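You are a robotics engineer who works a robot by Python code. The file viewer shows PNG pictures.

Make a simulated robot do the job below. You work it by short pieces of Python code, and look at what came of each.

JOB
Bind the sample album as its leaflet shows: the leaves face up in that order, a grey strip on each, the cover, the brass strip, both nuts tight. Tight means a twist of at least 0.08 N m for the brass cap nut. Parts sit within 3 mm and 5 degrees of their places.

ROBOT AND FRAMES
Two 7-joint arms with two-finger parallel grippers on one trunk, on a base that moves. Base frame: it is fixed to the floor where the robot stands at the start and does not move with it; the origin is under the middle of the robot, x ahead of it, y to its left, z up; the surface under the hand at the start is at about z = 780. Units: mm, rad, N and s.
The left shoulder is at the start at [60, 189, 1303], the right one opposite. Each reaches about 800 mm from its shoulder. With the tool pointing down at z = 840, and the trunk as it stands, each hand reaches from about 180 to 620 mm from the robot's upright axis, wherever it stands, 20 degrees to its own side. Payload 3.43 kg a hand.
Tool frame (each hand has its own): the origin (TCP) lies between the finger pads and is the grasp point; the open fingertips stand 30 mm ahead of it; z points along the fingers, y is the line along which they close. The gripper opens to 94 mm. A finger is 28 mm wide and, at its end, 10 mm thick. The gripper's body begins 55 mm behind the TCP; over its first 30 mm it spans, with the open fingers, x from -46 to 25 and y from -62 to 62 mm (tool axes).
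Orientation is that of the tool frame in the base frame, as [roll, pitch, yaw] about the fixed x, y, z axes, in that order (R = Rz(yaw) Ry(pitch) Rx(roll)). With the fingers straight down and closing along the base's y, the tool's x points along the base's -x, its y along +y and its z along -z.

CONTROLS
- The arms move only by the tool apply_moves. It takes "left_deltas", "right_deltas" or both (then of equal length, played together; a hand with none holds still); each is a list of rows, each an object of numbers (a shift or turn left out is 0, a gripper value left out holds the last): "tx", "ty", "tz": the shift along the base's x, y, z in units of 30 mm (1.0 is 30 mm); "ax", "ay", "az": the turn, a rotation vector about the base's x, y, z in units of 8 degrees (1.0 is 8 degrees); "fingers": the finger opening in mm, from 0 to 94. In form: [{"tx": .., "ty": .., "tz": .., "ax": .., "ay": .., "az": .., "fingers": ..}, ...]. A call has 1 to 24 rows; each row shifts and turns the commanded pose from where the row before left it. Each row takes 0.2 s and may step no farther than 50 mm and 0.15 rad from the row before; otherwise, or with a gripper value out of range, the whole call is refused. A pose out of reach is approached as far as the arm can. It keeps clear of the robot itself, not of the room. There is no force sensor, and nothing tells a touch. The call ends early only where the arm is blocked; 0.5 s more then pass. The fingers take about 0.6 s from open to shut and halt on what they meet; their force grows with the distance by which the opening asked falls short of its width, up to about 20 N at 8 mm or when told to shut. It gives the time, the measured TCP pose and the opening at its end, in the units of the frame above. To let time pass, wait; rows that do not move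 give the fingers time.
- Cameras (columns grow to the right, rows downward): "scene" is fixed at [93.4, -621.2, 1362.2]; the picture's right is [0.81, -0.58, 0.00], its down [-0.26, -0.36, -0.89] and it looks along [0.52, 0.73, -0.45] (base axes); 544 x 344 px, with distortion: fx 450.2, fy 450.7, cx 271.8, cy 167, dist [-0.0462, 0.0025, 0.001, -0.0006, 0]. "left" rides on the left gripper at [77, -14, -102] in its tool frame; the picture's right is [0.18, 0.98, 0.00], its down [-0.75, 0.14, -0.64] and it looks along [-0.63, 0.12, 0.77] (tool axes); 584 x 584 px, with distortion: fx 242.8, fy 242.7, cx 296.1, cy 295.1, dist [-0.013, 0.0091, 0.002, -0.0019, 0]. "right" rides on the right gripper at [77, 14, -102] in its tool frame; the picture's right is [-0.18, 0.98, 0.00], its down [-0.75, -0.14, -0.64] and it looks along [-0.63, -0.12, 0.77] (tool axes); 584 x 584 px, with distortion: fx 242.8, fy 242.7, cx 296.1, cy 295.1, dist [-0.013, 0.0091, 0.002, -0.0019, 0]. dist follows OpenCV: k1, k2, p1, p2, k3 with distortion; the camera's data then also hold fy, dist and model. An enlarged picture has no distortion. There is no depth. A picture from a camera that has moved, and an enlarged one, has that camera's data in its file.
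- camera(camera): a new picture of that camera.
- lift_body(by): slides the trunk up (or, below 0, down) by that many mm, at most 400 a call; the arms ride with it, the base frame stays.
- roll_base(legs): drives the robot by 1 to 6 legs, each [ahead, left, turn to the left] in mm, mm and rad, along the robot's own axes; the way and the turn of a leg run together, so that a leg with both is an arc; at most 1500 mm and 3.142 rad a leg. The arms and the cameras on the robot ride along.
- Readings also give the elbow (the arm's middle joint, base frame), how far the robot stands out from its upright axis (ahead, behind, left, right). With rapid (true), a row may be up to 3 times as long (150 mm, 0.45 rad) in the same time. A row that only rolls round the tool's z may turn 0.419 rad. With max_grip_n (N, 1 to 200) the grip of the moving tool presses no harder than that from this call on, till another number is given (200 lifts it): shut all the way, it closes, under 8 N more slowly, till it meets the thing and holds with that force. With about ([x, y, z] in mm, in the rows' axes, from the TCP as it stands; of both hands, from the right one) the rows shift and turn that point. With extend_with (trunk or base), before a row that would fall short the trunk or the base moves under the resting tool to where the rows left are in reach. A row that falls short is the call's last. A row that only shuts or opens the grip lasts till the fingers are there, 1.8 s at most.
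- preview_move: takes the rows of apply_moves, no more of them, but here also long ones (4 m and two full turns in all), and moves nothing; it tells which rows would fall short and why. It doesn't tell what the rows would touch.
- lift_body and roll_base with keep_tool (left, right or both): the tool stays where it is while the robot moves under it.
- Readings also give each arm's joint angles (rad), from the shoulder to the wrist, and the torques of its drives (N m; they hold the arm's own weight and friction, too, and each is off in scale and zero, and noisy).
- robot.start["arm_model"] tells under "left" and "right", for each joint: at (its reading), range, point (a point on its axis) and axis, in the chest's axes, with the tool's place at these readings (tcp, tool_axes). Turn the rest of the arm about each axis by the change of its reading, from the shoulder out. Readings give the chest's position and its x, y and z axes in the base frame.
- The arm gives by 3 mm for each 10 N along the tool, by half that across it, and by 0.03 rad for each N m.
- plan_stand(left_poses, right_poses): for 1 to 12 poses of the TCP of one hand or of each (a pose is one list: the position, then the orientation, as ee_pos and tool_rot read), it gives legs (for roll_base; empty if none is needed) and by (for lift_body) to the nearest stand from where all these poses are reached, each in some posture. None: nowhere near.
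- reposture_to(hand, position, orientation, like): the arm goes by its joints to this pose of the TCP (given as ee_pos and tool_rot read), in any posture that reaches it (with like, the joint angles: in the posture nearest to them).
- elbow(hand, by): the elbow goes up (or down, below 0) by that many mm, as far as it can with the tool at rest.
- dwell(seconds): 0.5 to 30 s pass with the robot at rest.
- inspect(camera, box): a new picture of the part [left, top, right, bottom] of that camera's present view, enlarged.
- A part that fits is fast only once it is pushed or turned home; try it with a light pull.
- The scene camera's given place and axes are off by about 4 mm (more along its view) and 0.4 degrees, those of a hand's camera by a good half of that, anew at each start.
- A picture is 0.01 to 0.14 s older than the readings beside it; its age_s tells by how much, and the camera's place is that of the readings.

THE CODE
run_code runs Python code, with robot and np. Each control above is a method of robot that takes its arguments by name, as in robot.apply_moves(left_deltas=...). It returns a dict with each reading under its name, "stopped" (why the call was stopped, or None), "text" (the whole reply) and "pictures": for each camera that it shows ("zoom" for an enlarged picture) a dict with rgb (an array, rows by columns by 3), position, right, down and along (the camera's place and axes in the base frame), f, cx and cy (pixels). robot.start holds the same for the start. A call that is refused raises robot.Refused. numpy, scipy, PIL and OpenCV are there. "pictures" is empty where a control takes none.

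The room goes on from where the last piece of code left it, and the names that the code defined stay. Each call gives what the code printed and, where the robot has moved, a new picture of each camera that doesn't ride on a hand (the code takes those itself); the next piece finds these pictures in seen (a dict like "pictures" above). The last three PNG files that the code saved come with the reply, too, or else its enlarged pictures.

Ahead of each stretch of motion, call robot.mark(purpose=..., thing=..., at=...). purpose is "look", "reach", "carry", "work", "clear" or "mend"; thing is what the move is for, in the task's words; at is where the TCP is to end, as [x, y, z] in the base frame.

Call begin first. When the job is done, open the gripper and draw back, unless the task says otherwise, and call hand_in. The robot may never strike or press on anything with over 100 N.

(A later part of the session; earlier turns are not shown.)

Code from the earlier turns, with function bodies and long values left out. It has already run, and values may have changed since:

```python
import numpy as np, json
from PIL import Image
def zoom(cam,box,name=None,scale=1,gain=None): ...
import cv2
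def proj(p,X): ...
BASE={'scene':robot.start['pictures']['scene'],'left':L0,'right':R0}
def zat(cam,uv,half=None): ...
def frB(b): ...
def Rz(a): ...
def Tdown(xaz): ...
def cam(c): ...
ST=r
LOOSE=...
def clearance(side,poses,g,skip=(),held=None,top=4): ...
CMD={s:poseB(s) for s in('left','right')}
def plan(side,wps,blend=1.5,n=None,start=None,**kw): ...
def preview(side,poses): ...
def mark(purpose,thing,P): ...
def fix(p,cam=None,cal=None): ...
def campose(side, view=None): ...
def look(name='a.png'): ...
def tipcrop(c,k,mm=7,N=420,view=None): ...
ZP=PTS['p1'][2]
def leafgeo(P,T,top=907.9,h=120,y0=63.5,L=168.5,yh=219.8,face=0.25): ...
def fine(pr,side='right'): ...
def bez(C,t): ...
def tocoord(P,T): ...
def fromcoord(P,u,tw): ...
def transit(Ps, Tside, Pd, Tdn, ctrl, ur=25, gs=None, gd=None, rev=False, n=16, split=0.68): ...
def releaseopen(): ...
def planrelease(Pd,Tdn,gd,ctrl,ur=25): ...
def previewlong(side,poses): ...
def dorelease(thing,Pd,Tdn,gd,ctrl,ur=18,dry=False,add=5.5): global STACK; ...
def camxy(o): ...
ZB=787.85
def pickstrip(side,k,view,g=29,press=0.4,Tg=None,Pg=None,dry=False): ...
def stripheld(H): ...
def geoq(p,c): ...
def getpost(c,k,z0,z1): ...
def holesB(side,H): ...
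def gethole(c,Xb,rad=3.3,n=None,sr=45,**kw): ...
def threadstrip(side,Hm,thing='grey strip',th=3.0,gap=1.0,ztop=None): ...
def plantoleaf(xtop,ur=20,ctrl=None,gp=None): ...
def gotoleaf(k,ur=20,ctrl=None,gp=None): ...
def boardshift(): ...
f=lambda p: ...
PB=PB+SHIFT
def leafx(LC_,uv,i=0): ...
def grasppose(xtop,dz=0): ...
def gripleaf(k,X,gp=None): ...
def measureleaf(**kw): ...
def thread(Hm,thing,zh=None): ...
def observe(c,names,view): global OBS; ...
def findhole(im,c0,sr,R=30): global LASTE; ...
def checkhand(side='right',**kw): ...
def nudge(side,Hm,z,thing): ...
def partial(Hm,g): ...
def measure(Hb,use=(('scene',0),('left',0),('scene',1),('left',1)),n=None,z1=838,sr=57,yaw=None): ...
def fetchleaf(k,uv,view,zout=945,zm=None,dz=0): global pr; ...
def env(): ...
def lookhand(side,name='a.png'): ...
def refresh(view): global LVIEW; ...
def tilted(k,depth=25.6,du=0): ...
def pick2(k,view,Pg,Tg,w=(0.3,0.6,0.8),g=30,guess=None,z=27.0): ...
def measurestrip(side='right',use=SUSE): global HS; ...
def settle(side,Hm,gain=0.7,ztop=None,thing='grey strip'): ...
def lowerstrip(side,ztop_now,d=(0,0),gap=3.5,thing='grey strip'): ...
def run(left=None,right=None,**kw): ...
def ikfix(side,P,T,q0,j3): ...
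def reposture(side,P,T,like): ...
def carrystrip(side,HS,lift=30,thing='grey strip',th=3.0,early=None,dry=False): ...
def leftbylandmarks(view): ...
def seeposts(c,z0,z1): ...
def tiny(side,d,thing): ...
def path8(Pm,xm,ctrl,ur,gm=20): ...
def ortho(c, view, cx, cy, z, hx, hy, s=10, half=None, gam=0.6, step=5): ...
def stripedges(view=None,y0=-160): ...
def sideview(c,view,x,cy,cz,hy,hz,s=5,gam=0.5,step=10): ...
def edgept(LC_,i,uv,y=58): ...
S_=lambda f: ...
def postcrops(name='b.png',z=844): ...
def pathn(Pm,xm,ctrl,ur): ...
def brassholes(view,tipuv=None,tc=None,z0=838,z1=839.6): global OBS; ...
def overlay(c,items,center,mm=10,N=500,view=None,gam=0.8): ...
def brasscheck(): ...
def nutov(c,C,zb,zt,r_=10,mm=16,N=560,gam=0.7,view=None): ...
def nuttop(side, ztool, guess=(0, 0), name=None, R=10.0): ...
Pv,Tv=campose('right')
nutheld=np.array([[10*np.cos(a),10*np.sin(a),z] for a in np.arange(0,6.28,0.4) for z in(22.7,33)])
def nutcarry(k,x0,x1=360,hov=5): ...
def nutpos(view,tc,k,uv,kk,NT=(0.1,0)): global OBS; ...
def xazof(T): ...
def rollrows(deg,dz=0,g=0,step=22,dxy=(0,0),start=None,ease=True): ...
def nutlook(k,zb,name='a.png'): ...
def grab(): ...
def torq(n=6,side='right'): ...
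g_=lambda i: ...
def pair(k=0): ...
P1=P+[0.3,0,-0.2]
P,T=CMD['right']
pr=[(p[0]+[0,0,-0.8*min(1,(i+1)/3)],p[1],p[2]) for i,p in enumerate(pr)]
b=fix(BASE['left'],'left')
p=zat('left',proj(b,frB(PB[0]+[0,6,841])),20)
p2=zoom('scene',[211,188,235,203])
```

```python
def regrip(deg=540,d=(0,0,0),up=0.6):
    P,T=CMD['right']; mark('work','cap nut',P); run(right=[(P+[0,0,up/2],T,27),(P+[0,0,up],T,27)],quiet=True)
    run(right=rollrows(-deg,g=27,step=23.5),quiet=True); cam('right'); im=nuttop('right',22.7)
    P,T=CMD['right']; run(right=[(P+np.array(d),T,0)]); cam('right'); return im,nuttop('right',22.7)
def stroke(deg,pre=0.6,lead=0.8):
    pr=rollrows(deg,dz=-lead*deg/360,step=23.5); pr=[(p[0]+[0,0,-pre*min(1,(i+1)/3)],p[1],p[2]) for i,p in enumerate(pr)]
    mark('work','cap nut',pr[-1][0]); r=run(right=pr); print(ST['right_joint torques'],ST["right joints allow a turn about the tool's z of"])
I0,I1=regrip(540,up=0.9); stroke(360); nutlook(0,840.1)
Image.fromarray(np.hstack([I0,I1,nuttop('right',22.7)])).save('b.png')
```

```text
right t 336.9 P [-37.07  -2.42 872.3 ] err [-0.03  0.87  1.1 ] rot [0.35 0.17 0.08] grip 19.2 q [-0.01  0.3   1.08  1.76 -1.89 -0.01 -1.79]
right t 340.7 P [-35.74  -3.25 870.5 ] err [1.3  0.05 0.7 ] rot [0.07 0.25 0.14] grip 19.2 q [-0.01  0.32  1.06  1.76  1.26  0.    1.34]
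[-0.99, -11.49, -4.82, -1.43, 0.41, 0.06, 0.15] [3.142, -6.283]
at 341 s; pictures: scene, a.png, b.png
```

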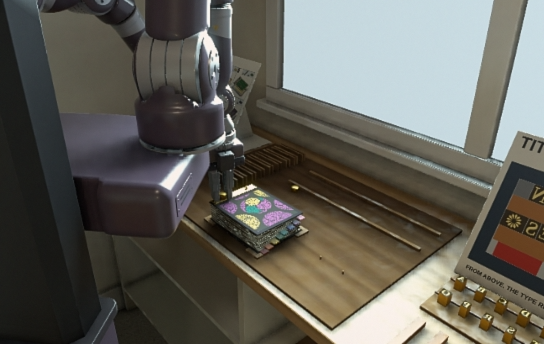

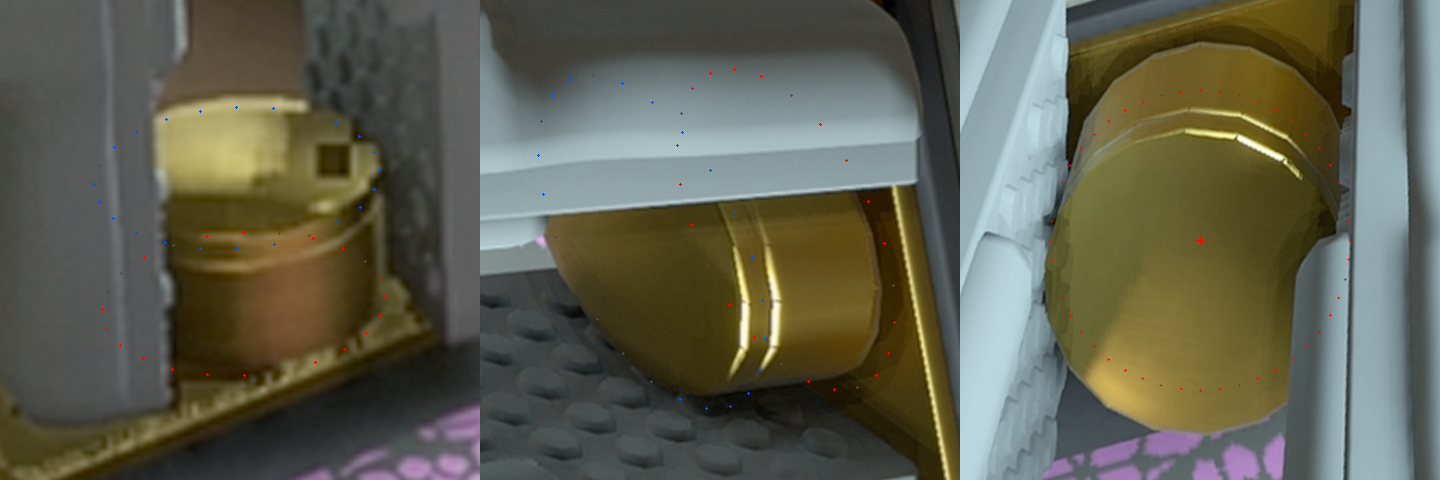

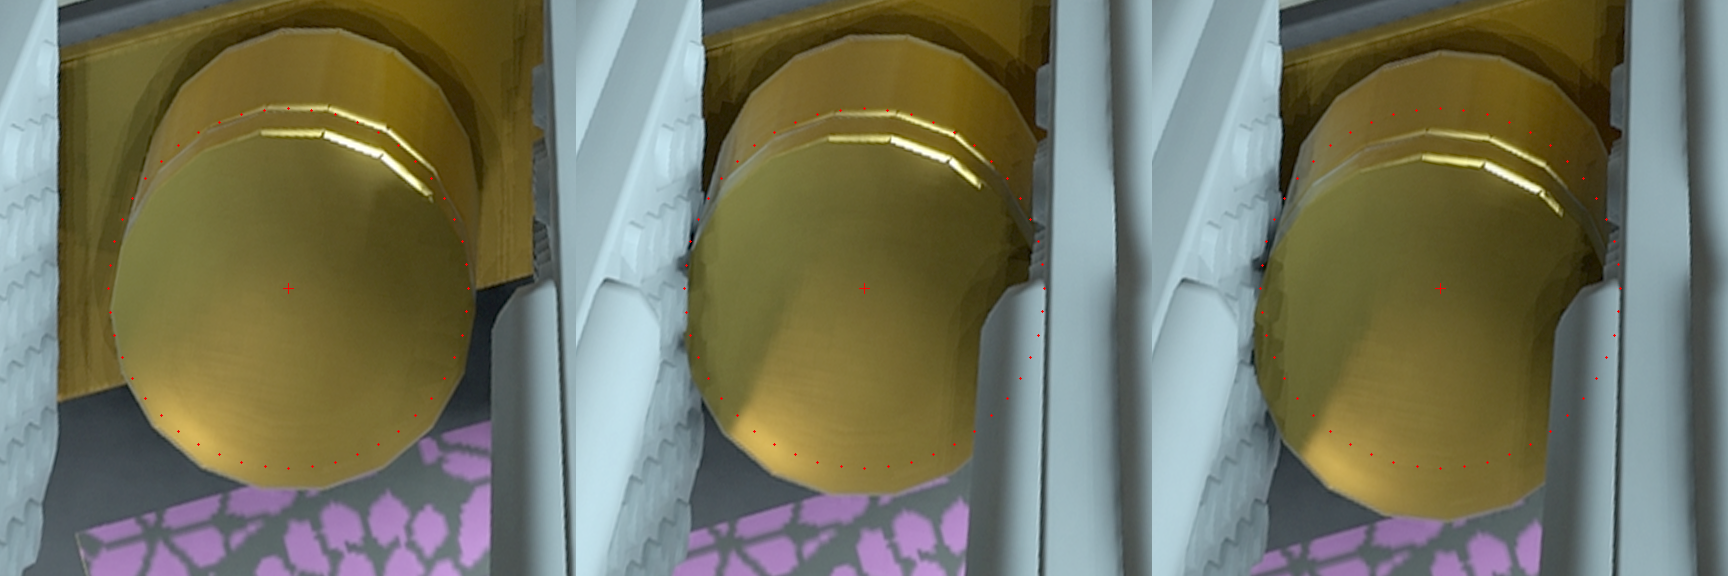

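```python
np.set_printoptions(precision=3,suppress=True); a=torq(6); np.set_printoptions(precision=2,suppress=True); look()
```

```text
torque mean [ -0.765 -10.613  -5.248  -1.133   0.315   0.218   0.003] sd [0.22 0.32 0.16 0.27 0.02 0.01 0.04]
at 344 s; pictures: scene, a.png
```

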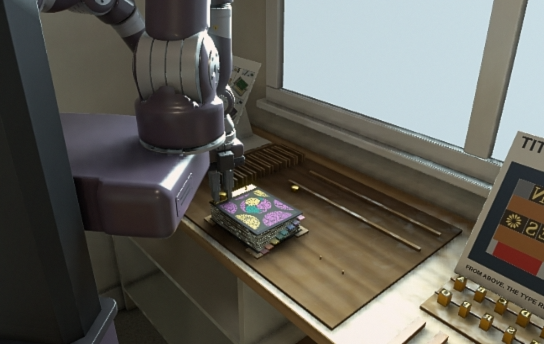

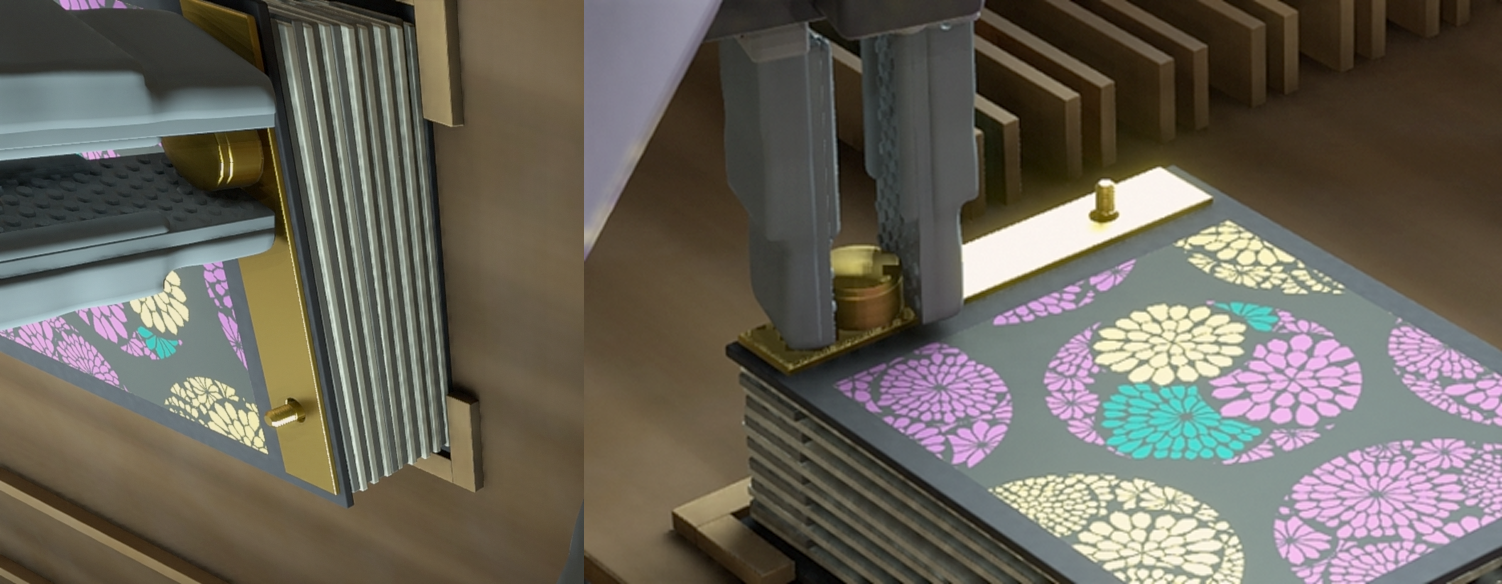

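```python
def facets(k):
    cam('left'); b=fix(BASE['left'],'left'); return g_(zat('left',proj(b,frB(PB[k]+[0,5,845])),22)['rgb'])
P,T=CMD['right']; mark('work','cap nut',P+[0,0,2.6]); F0=facets(0)
run(right=[(P+[0,0,0.4],T,24),(P+[0,0,2.6],T,24),(P+[0,0,2.6],T,0)],max_grip_n=200); cam('right'); I0=nuttop('right',22.7)
P,T=CMD['right']; r=run(right=rollrows(56,dz=-0.3,step=14)); print(ST['right_joint torques']); cam('right'); I1=nuttop('right',22.7)
Image.fromarray(np.hstack([I0,I1])).save('b.png'); Image.fromarray(np.hstack([F0,facets(0)])).save('a.png')
```

```text
right t 344.9 P [-35.19  -3.8  872.1 ] err [ 1.85 -0.51 -0.3 ] rot [0.14 0.29 0.31] grip 18.7 q [-0.01  0.32  1.05  1.77  1.26  0.    1.34]
right t 346.4 P [-35.85  -3.34 872.5 ] err [ 1.19 -0.04  0.4 ] rot [-0.16  0.19  0.45] grip 19.1 q [-0.02  0.33  1.04  1.78  1.75 -0.    1.83]
[-0.1, -11.67, -5.52, -1.93, 0.44, 0.43, 0.08]
at 346 s; pictures: scene, b.png, a.png
```

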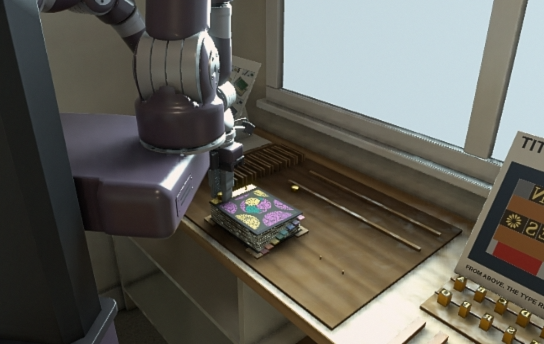

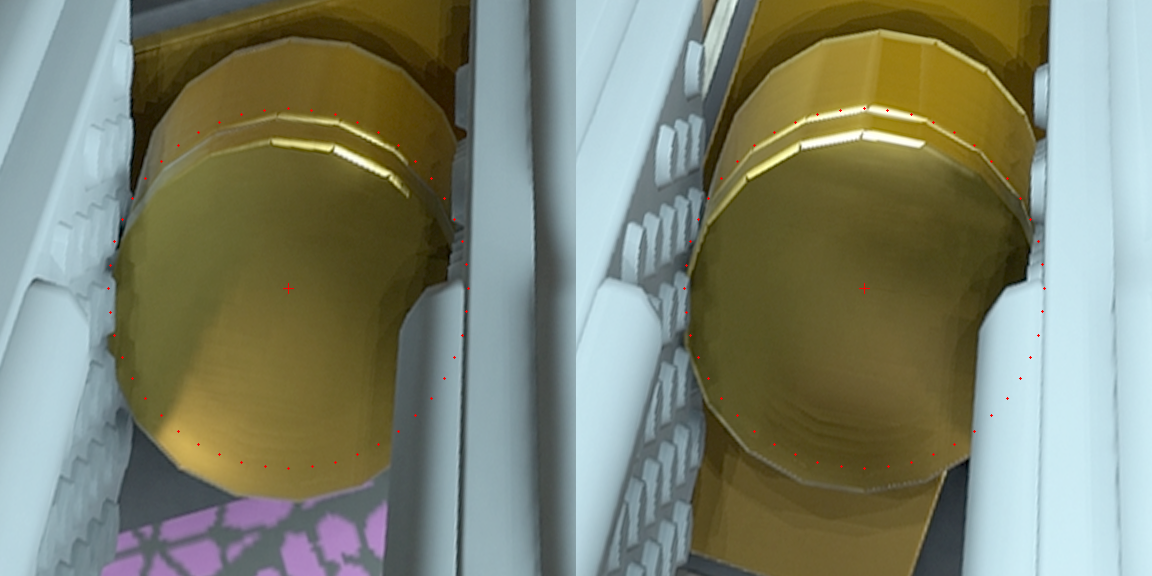

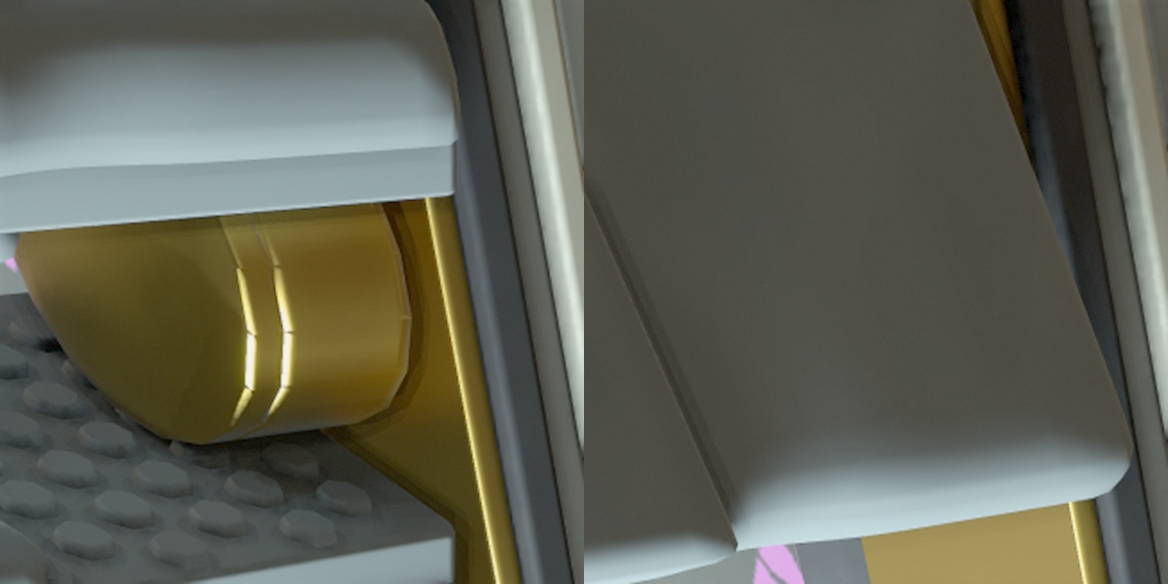

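```python
cam('scene'); cam('left'); C=np.array([178.5,-19,0])
Image.fromarray(np.hstack([nutov('scene',C,ZB,ZB+10.3),nutov('left',C,ZB,ZB+10.3)])).save('a.png')
P,T=CMD['right']; print(P,xazof(T),ST['right_joint angles'])
```

```text
[-37.03  -3.3  872.1 ] 17.999999999999975 [-0.017, 0.328, 1.04, 1.777, 1.752, -0.002, 1.827]
at 346 s; pictures: a.png
```

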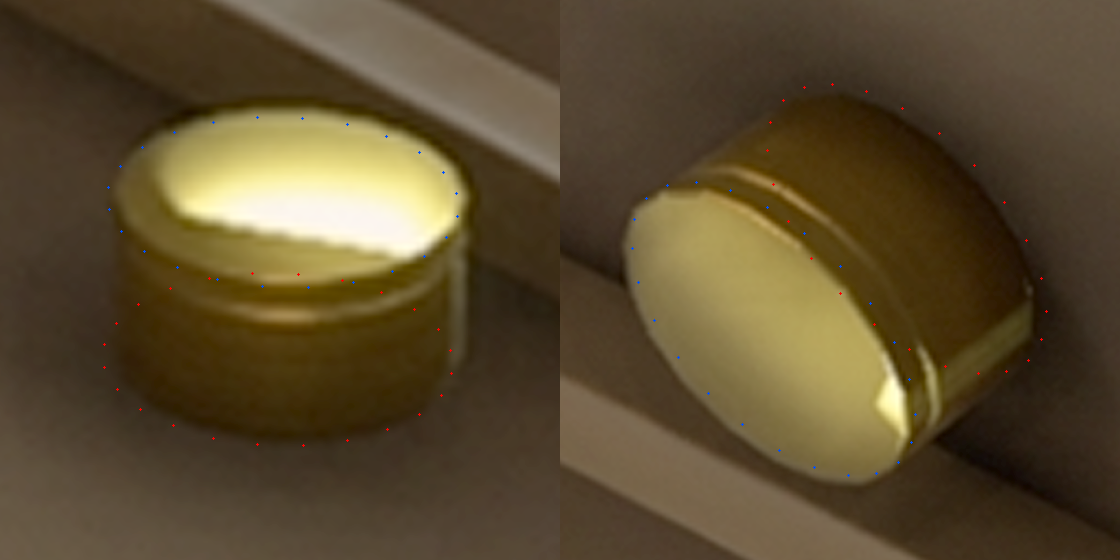

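```python
P,T=CMD['right']; LOOSE.pop('nut1'); LOOSE['nutA']=((-45.5,-24.5),(-12.5,8.5),(839,851.5))
N1=np.array([179.3,-19.,846]); op=[(P+[0,0,0.5],T,28),(P+[0,0,1.5],T,28)]
path=plan('right',[(P+[0,0,24],T,28,.4),(np.array([25,-8,900.]),T,30,.6),(np.array([130,-17,890.]),T,32),(N1+[-3,0,14],T,32,.8),(N1,T,32,.4)],blend=1.5,start=(op[-1][0],T,28))
n=len(path); m=8; w=np.ones(m); w[0]=w[-1]=0.55; f=np.r_[0,np.cumsum(w)/w.sum(),np.ones(30)][:n]
pr=[(p[0],Rz(162*x)@T,p[2]) for p,x in zip(path,f)]
print(n,[np.round(p[0]) for p in pr]); txt=preview('right',op+pr); print(txt); cl=clearance('right',[p[:2] for p in pr],[p[2] for p in pr],top=5); print(cl)
```

```text
11 [array([-37.,  -3., 879.]), array([-34.,  -3., 891.]), array([-18.,  -5., 897.]), array([  5.,  -6., 899.]), array([ 33.,  -9., 899.]), array([ 70., -12., 896.]), array([109., -15., 892.]), array([142., -17., 882.]), array([167., -19., 865.]), array([178., -19., 851.]), array([179., -19., 846.])]
every row is in reach
[(('tip', 'nutA'), np.float64(1.5), 0), (('tip', 'stack'), np.float64(9.0), 0), (('tip', 'post1'), np.float64(10.1), 0), (('tip', 'post2'), np.float64(19.2), 5), (('tip', 'rail1'), np.float64(19.7), 10)]
at 346 s; pictures: scene
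```

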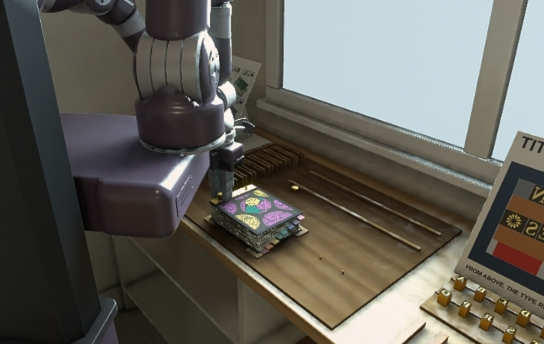

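```python
mark('clear','cap nut',P+[0,0,25]); run(right=op,quiet=True); mark('reach','cap nut',N1); run(right=pr)
cam('right'); Pv,Tv=campose('right'); print(Pv); Image.fromarray(nuttop('right',Pv[2]-798.2)).save('b.png'); look()
```

```text
Traceback (most recent call last):
  File "code200", line 1, in <module>
    mark('clear','cap nut',P+[0,0,25]); run(right=op,quiet=True); mark('reach','cap nut',N1); run(right=pr)
                                                                                              ~~~^^^^^^^^^^
  File "code106", line 4, in run
    r=_run2(left=left,right=right,**kw)
  File "code83", line 5, in run
    old={s:CMD[s] for s in CMD}; r=_run(left=left,right=right,**kw)
                                   ~~~~^^^^^^^^^^^^^^^^^^^^^^^^^^^^
  File "code23", line 41, in run
    r=robot.apply_moves(**args,**kw); st(r)
Refused: row 2 steps farther than a row can; nothing moved
at 347 s; pictures: scene
```

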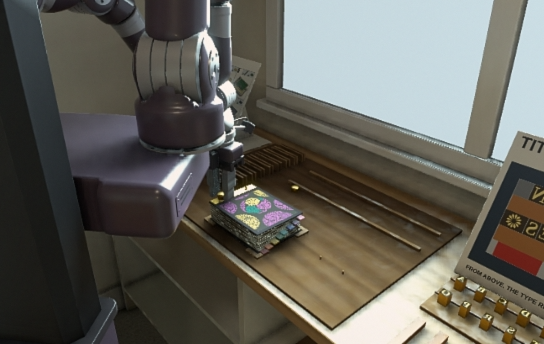

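```python
P,T=CMD['right']
pr=plan('right',[(P+[0,0,22],Rz(12)@T,28,.5),(np.array([5,-7,900.]),Tdown(90),30),(np.array([120,-16,892.]),Tdown(165),32),(N1+[-3,0,14],Tdown(180),32,.8),(N1,Tdown(180),32,.4)],blend=1.5,w=0.147)
txt=preview('right',pr); cl=clearance('right',fine(pr)[2:],30,top=5); print(len(pr),txt,cl,[np.round(p[0]) for p in pr[:5]])
if 'every row' in txt and len(pr)<=24 and cl[0][1]>1:
    mark('reach','cap nut',N1); run(right=pr)
    cam('right'); Pv,Tv=campose('right'); print(Pv); Image.fromarray(nuttop('right',Pv[2]-798.2)).save('b.png'); look()
```

```text
24 every row is in reach [(('tip', 'nutA'), np.float64(2.2), 0), (('tip', 'stack'), np.float64(9.9), 0), (('tip', 'post1'), np.float64(11.2), 0), (('tip', 'post2'), np.float64(18.1), 27), (('tip', 'rail1'), np.float64(19.7), 45)] [array([-37.,  -3., 876.]), array([-37.,  -3., 883.]), array([-37.,  -3., 890.]), array([-35.,  -3., 895.]), array([-29.,  -4., 896.])]
right t 352.9 P [180.38 -19.47 844.5 ] err [ 1.08 -0.47 -1.5 ] rot [-0.26  0.34  0.09] grip 31.2 q [ 0.37  1.29 -0.24  1.77 -0.    0.33  0.37]
[181.03 -20.48 846.18]
at 353 s; pictures: scene, b.png, a.png
```

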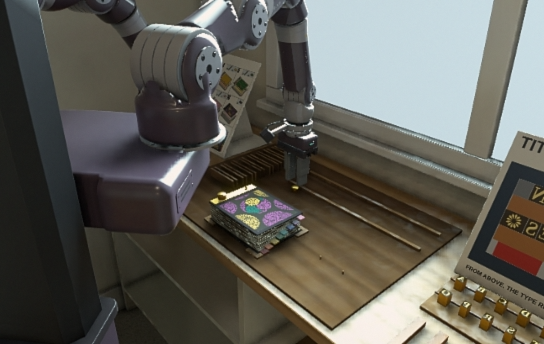

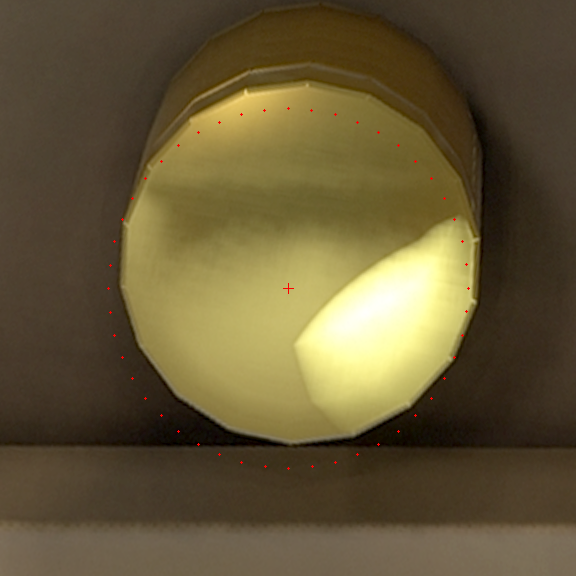

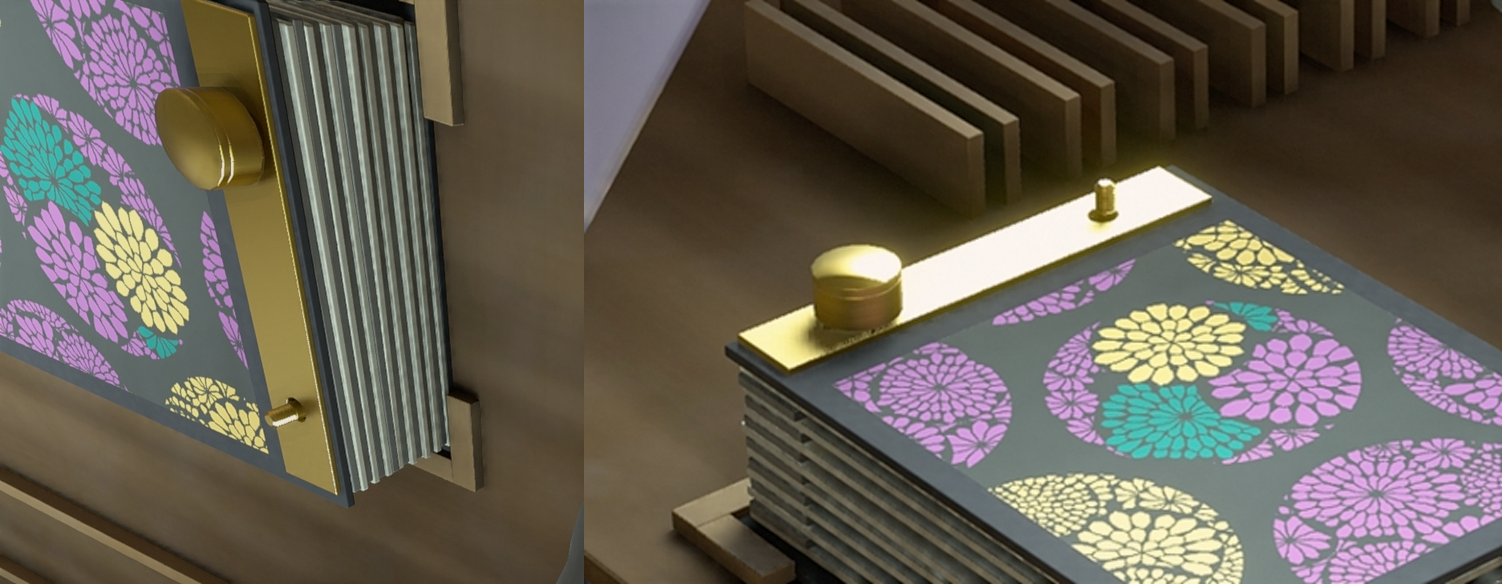

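```python
cam('left'); cam('scene')
tl=tipcrop('left',1,N=480); ts=tipcrop('scene',1,N=480)
Image.fromarray(np.hstack([tl[0],ts[0]])).save('b.png')
def stripov(c,view=None,dy=0,zb=840.9,N=700):
    im=overlay(c,[(PB[0]+[0,0,zb],9.9,(255,0,0)),(PB[0]+[0,0,zb+10.3],9.9,(0,80,255))]+[(np.array([x,PB[0][1]+dy+s*10,839.7]),0.0,(0,255,0)) for x in np.arange(-59,-10,3) for s in(-1,1)],PB[0]+[0,0,844],mm=20,N=N,view=view,gam=0.7)
    return im
Image.fromarray(np.hstack([stripov('left'),stripov('scene')])).save('a.png')
```

```text
at 353 s; pictures: b.png, a.png
```

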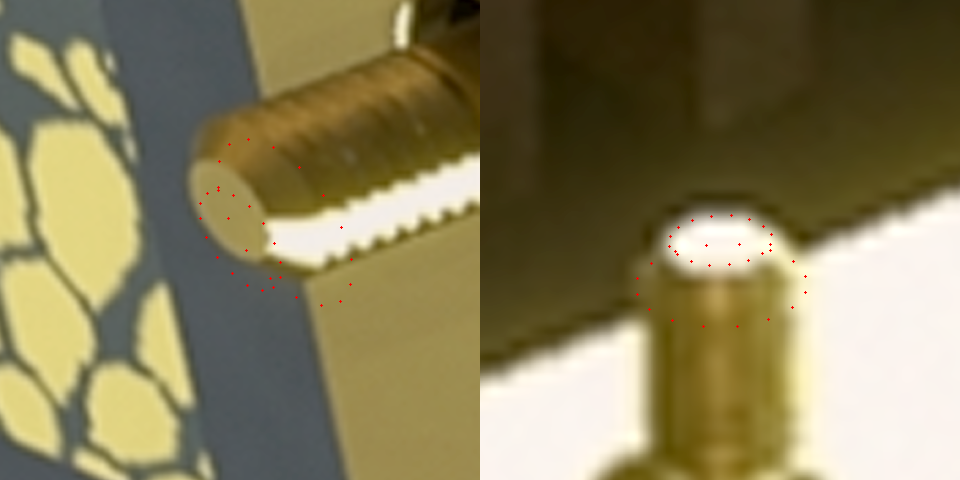

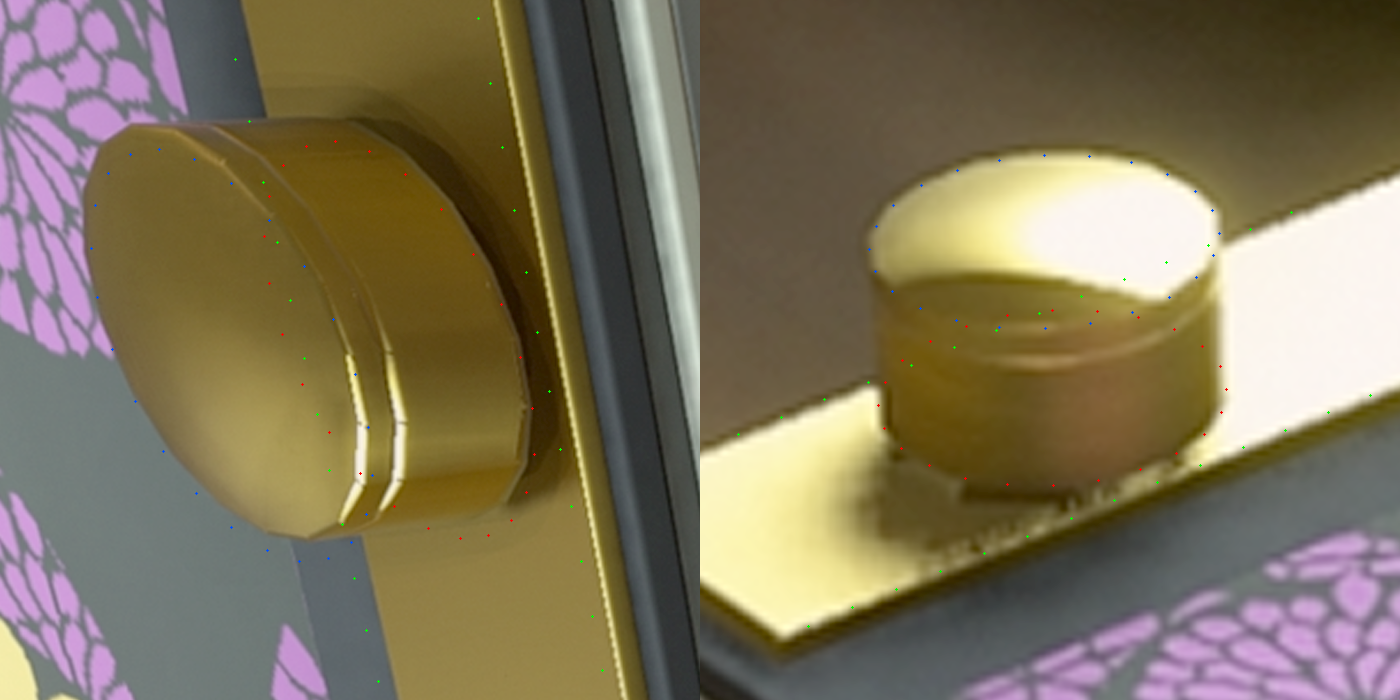

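```python
P,T=CMD['right']; Pg=P+[-1.8,0.55,-24.4]
pr=plan('right',[(Pg+[0,0,12],T,32,.3),(Pg,T,32,.2)],blend=1.3); mark('reach','cap nut',Pg); run(right=pr)
cam('right'); Pv,Tv=campose('right'); print(Pv); Image.fromarray(nuttop('right',22.7)).save('a.png')
cam('scene'); Image.fromarray(overlay('scene',[(np.array([179.3,-19,ZB]),10,(255,0,0))]+[(np.array([179.3+x,-19+y,ZB+3]),0,(0,255,0)) for x in(-14,-7,0,7,14) for y in(-16,-26,16)],np.array([179.3,-19,797]),mm=35,N=576,gam=0.6)).save('b.png')
```

```text
right t 353.9 P [178.62 -19.01 821.8 ] err [ 1.12 -0.56  0.2 ] rot [-0.26  0.34  0.09] grip 31.2 q [ 0.37  1.35 -0.22  1.73 -0.    0.29  0.37]
[178.24 -19.4  820.2 ]
at 354 s; pictures: scene, a.png, b.png
```

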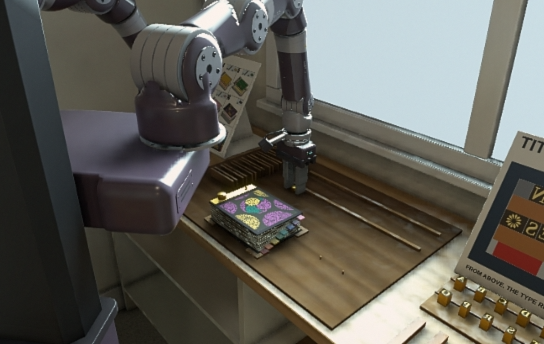

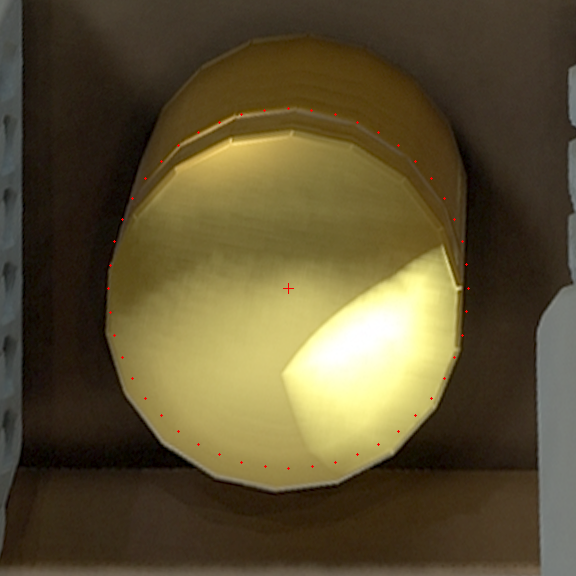

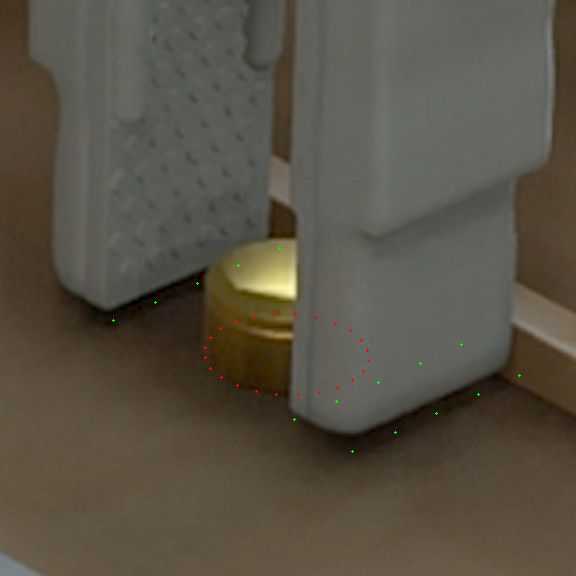

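```python
P,T=CMD['right']; P1=P+[0.7,-0.2,0]; mark('reach','cap nut',P1)
run(right=[(P1,T,32),(P1,T,0),(P1,T,0)],max_grip_n=12)
cam('right'); print(campose('right')[0]); Image.fromarray(nuttop('right',22.7)).save('a.png')
pr,Pn=nutcarry(1,180); print(len(pr),previewlong('right',pr)); print(clearance('right',fine(pr)[3:],19.4,held=nutheld,top=6))
```

```text
right t 355.0 P [178.26 -18.57 823.8 ] err [0.06 0.08 2.2 ] rot [-0.09 -0.06  0.21] grip 19.5 q [ 0.37  1.34 -0.22  1.74 -0.    0.28  0.37]
[177.83 -18.39 822.27]
28 every row is in reach
[(('held', 'post2'), np.float64(6.8), 52), (('tip', 'post2'), np.float64(9.6), 52), (('held', 'stack'), np.float64(13.1), 52), (('held', 'rail1'), np.float64(13.9), 0), (('tip', 'rail1'), np.float64(14.7), 0), (('tip', 'stack'), np.float64(16.1), 52)]
at 355 s; pictures: scene, a.png
```

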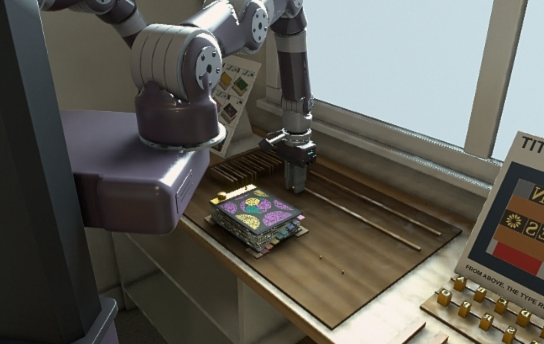

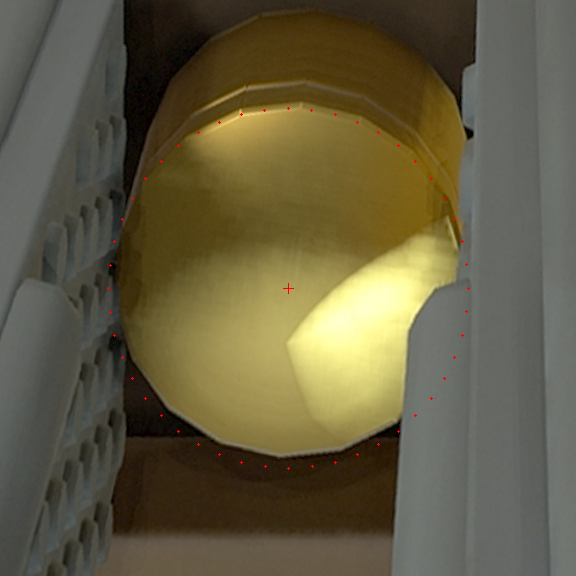

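```python
NZ=34.3; pr,Pn=nutcarry(1,180,hov=4.5)
mark('carry','cap nut',Pn); run(right=pr); print(ST["right joints allow a turn about the tool's z of"])
def nutalign(k,zb,name='a.png',N=700):
    cam('right'); cam('left'); cam('scene')
    it=[(PB[k]+[0,0,zb],9.9,(255,0,0)),(PB[k]+[0,0,zb+10.3],9.9,(0,80,255)),(PB[k]+[0,0,839.7],2.5,(0,255,0))]
    Image.fromarray(np.hstack([overlay(c,it,PB[k]+[0,0,850],mm=17.5,N=N,gam=0.7) for c in('left','scene')])).save(name)
nutalign(1,ZP+4.5); print(campose('right')[0]); zoom('right',[230,130,370,350],'b.png',1.3,0.7)
```

```text
right t 361.5 P [ 37.72  -3.8  886.5 ] err [ 2.94 -1.64  0.  ] rot [-0.03  0.06 -0.06] grip 19.5 q [ 0.15  0.92  0.04  2.2   0.01 -0.03 -2.56]
[6.283, -3.316]
[ 37.08  -2.87 886.73]
at 361 s; pictures: scene, a.png, b.png
```

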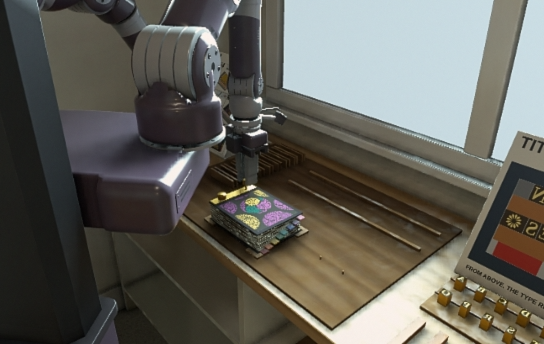

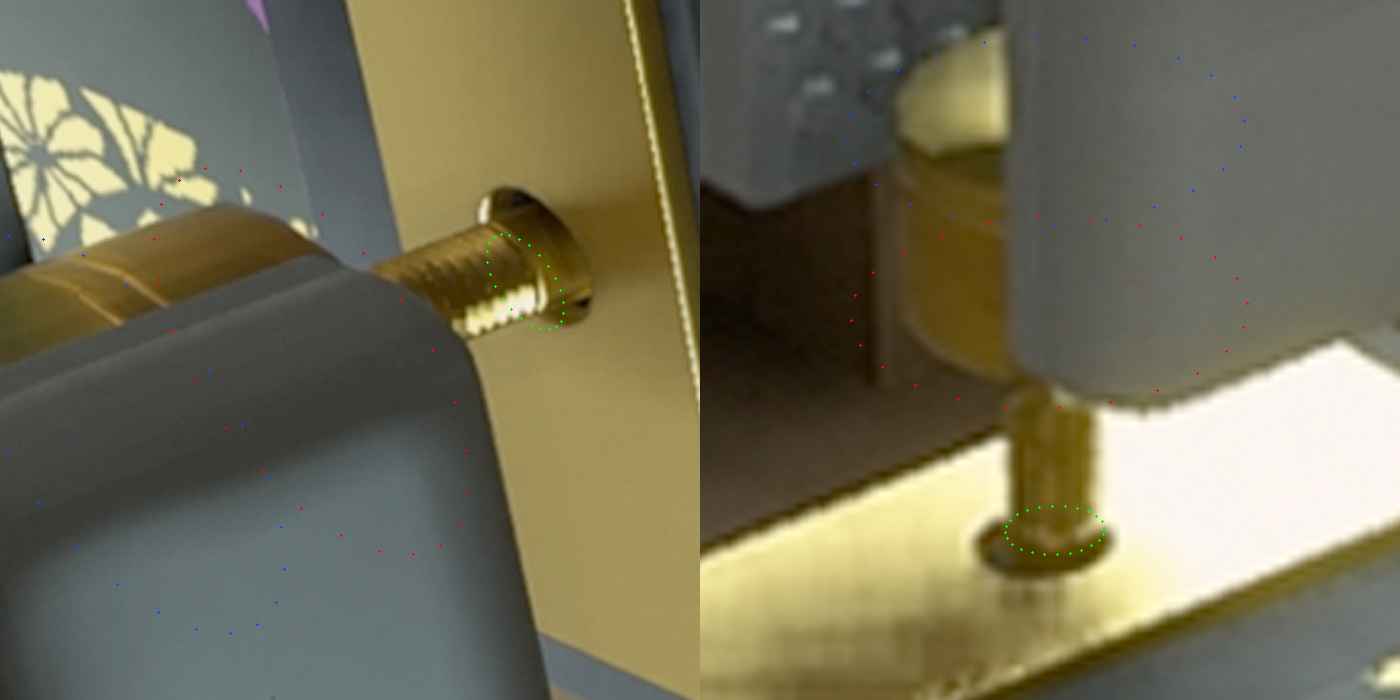

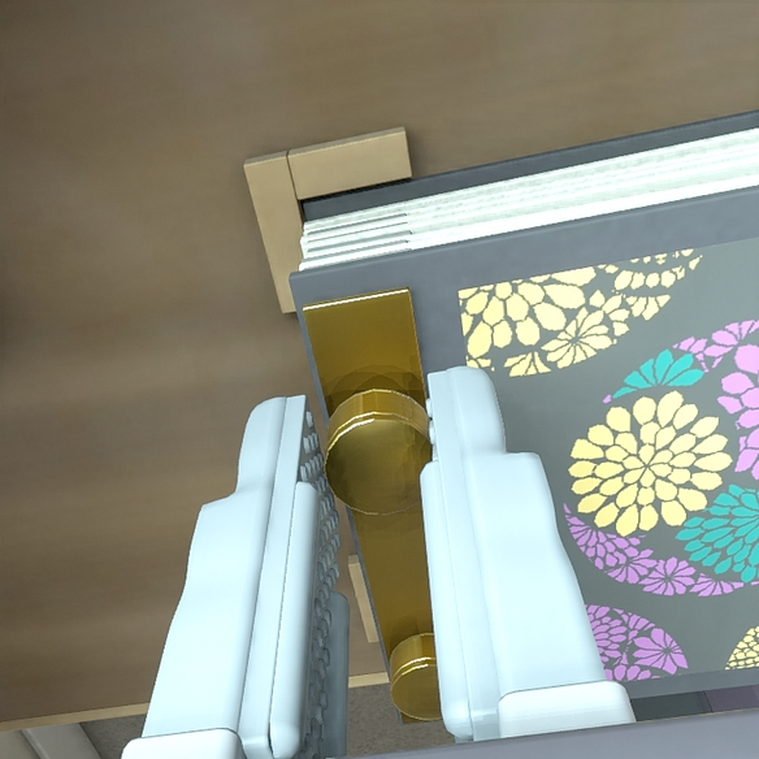

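```python
P,T=CMD['right']; d=np.array([-2.6,0.3,0])
pr=plan('right',[(P+d+[0,0,-0.8],T,None,.1),(P+d+[0,0,-2.4],T,None,.08)],blend=0.6); mark('carry','cap nut',pr[-1][0]); run(right=pr); nutalign(1,ZP+2.2); print(campose('right')[0])
```

```text
right t 362.1 P [ 33.87  -3.04 886.7 ] err [ 1.69 -1.18  2.6 ] rot [ 0.03  0.06 -0.06] grip 19.5 q [ 0.14  0.92  0.05  2.21 -0.   -0.04 -2.54]
[ 34.64  -2.74 884.46]
at 362 s; pictures: scene, a.png
```

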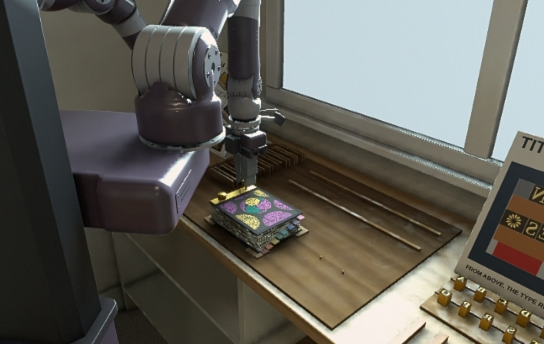

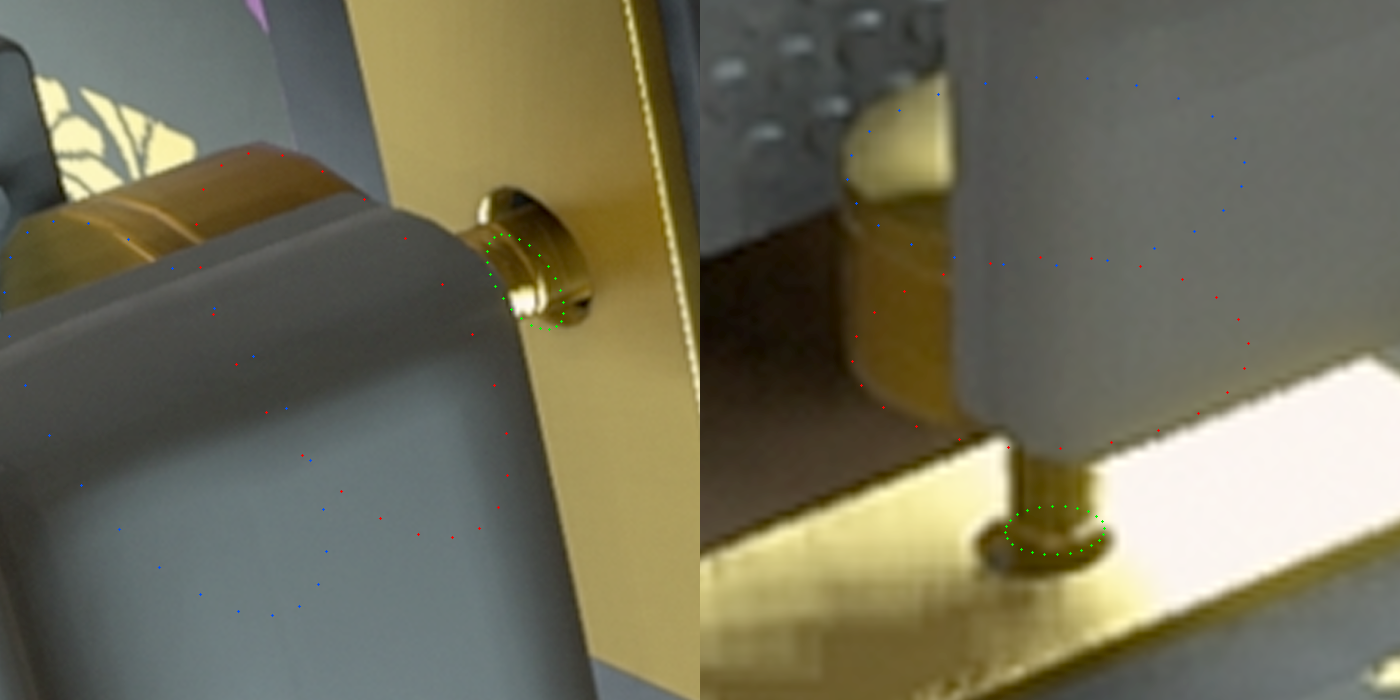

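```python
P,T=CMD['right']; d=np.array([-0.3,-0.3,0])
pr=[(P+d+[0,0,z],T,0) for z in(-1.0,-3.2,-5.4,-7.4)]; mark('carry','cap nut',pr[-1][0]); run(right=pr); print(ST['right_joint torques'],ST["right joints allow a turn about the tool's z of"]); nutalign(1,844.5); Image.fromarray(nuttop('right',22.7)).save('b.png')
```

```text
right t 363.4 P [ 34.68  -1.91 878.5 ] err [2.8  0.25 1.8 ] rot [-0.03  0.06  0.06] grip 19.5 q [ 0.14  0.94  0.06  2.2  -0.01 -0.05 -2.54]
[-0.94, -13.24, -3.51, -0.53, 0.38, 0.24, -0.18] [6.283, -3.316]
at 363 s; pictures: scene, a.png, b.png
```

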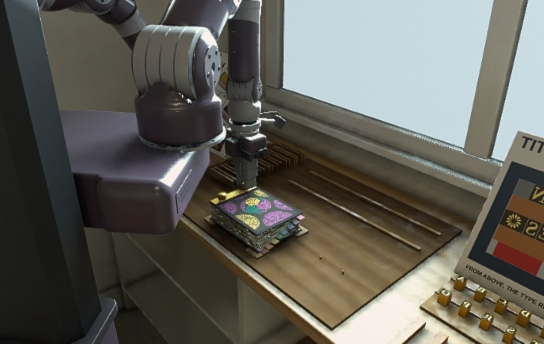

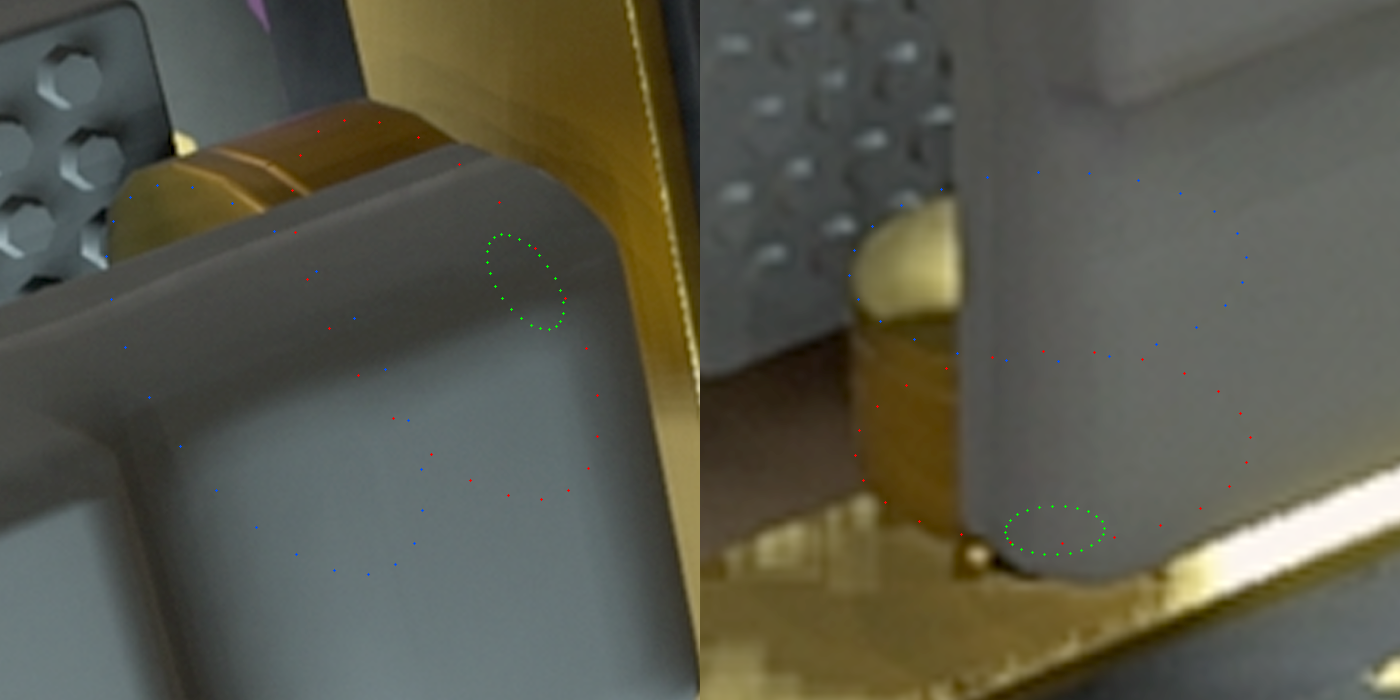

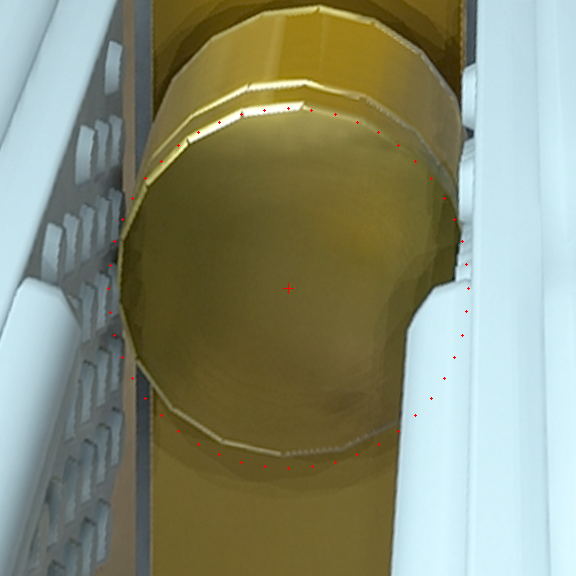

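```python
pr=rollrows(460,dz=-1.0,step=23.5); txt=preview('right',pr); print(txt,clearance('right',[p[:2] for p in pr],19.5,top=4))
if 'every row' in txt:
    stroke(460,pre=1.4); nutlook(1,843.0); print(campose('right')[0]); look('b.png')
```

```text
every row is in reach [(('tip', 'post2'), np.float64(3.0), 5), (('tip', 'stack'), np.float64(6.1), 20), (('cam', 'lefthand'), np.float64(17.3), 10), (('finger', 'post2'), np.float64(27.4), 20)]
right t 368.8 P [ 33.64  -2.32 876.2 ] err [ 1.75 -0.16  1.92] rot [-0.06 -0.02 -0.21] grip 19.4 q [ 0.14  0.7   0.5   1.93  2.88 -0.01  2.61]
[-1.28, -13.18, -4.23, -0.64, 0.35, -0.49, 0.08] [0.349, -6.283]
[ 33.65  -3.39 875.32]
at 369 s; pictures: scene, a.png, b.png
```

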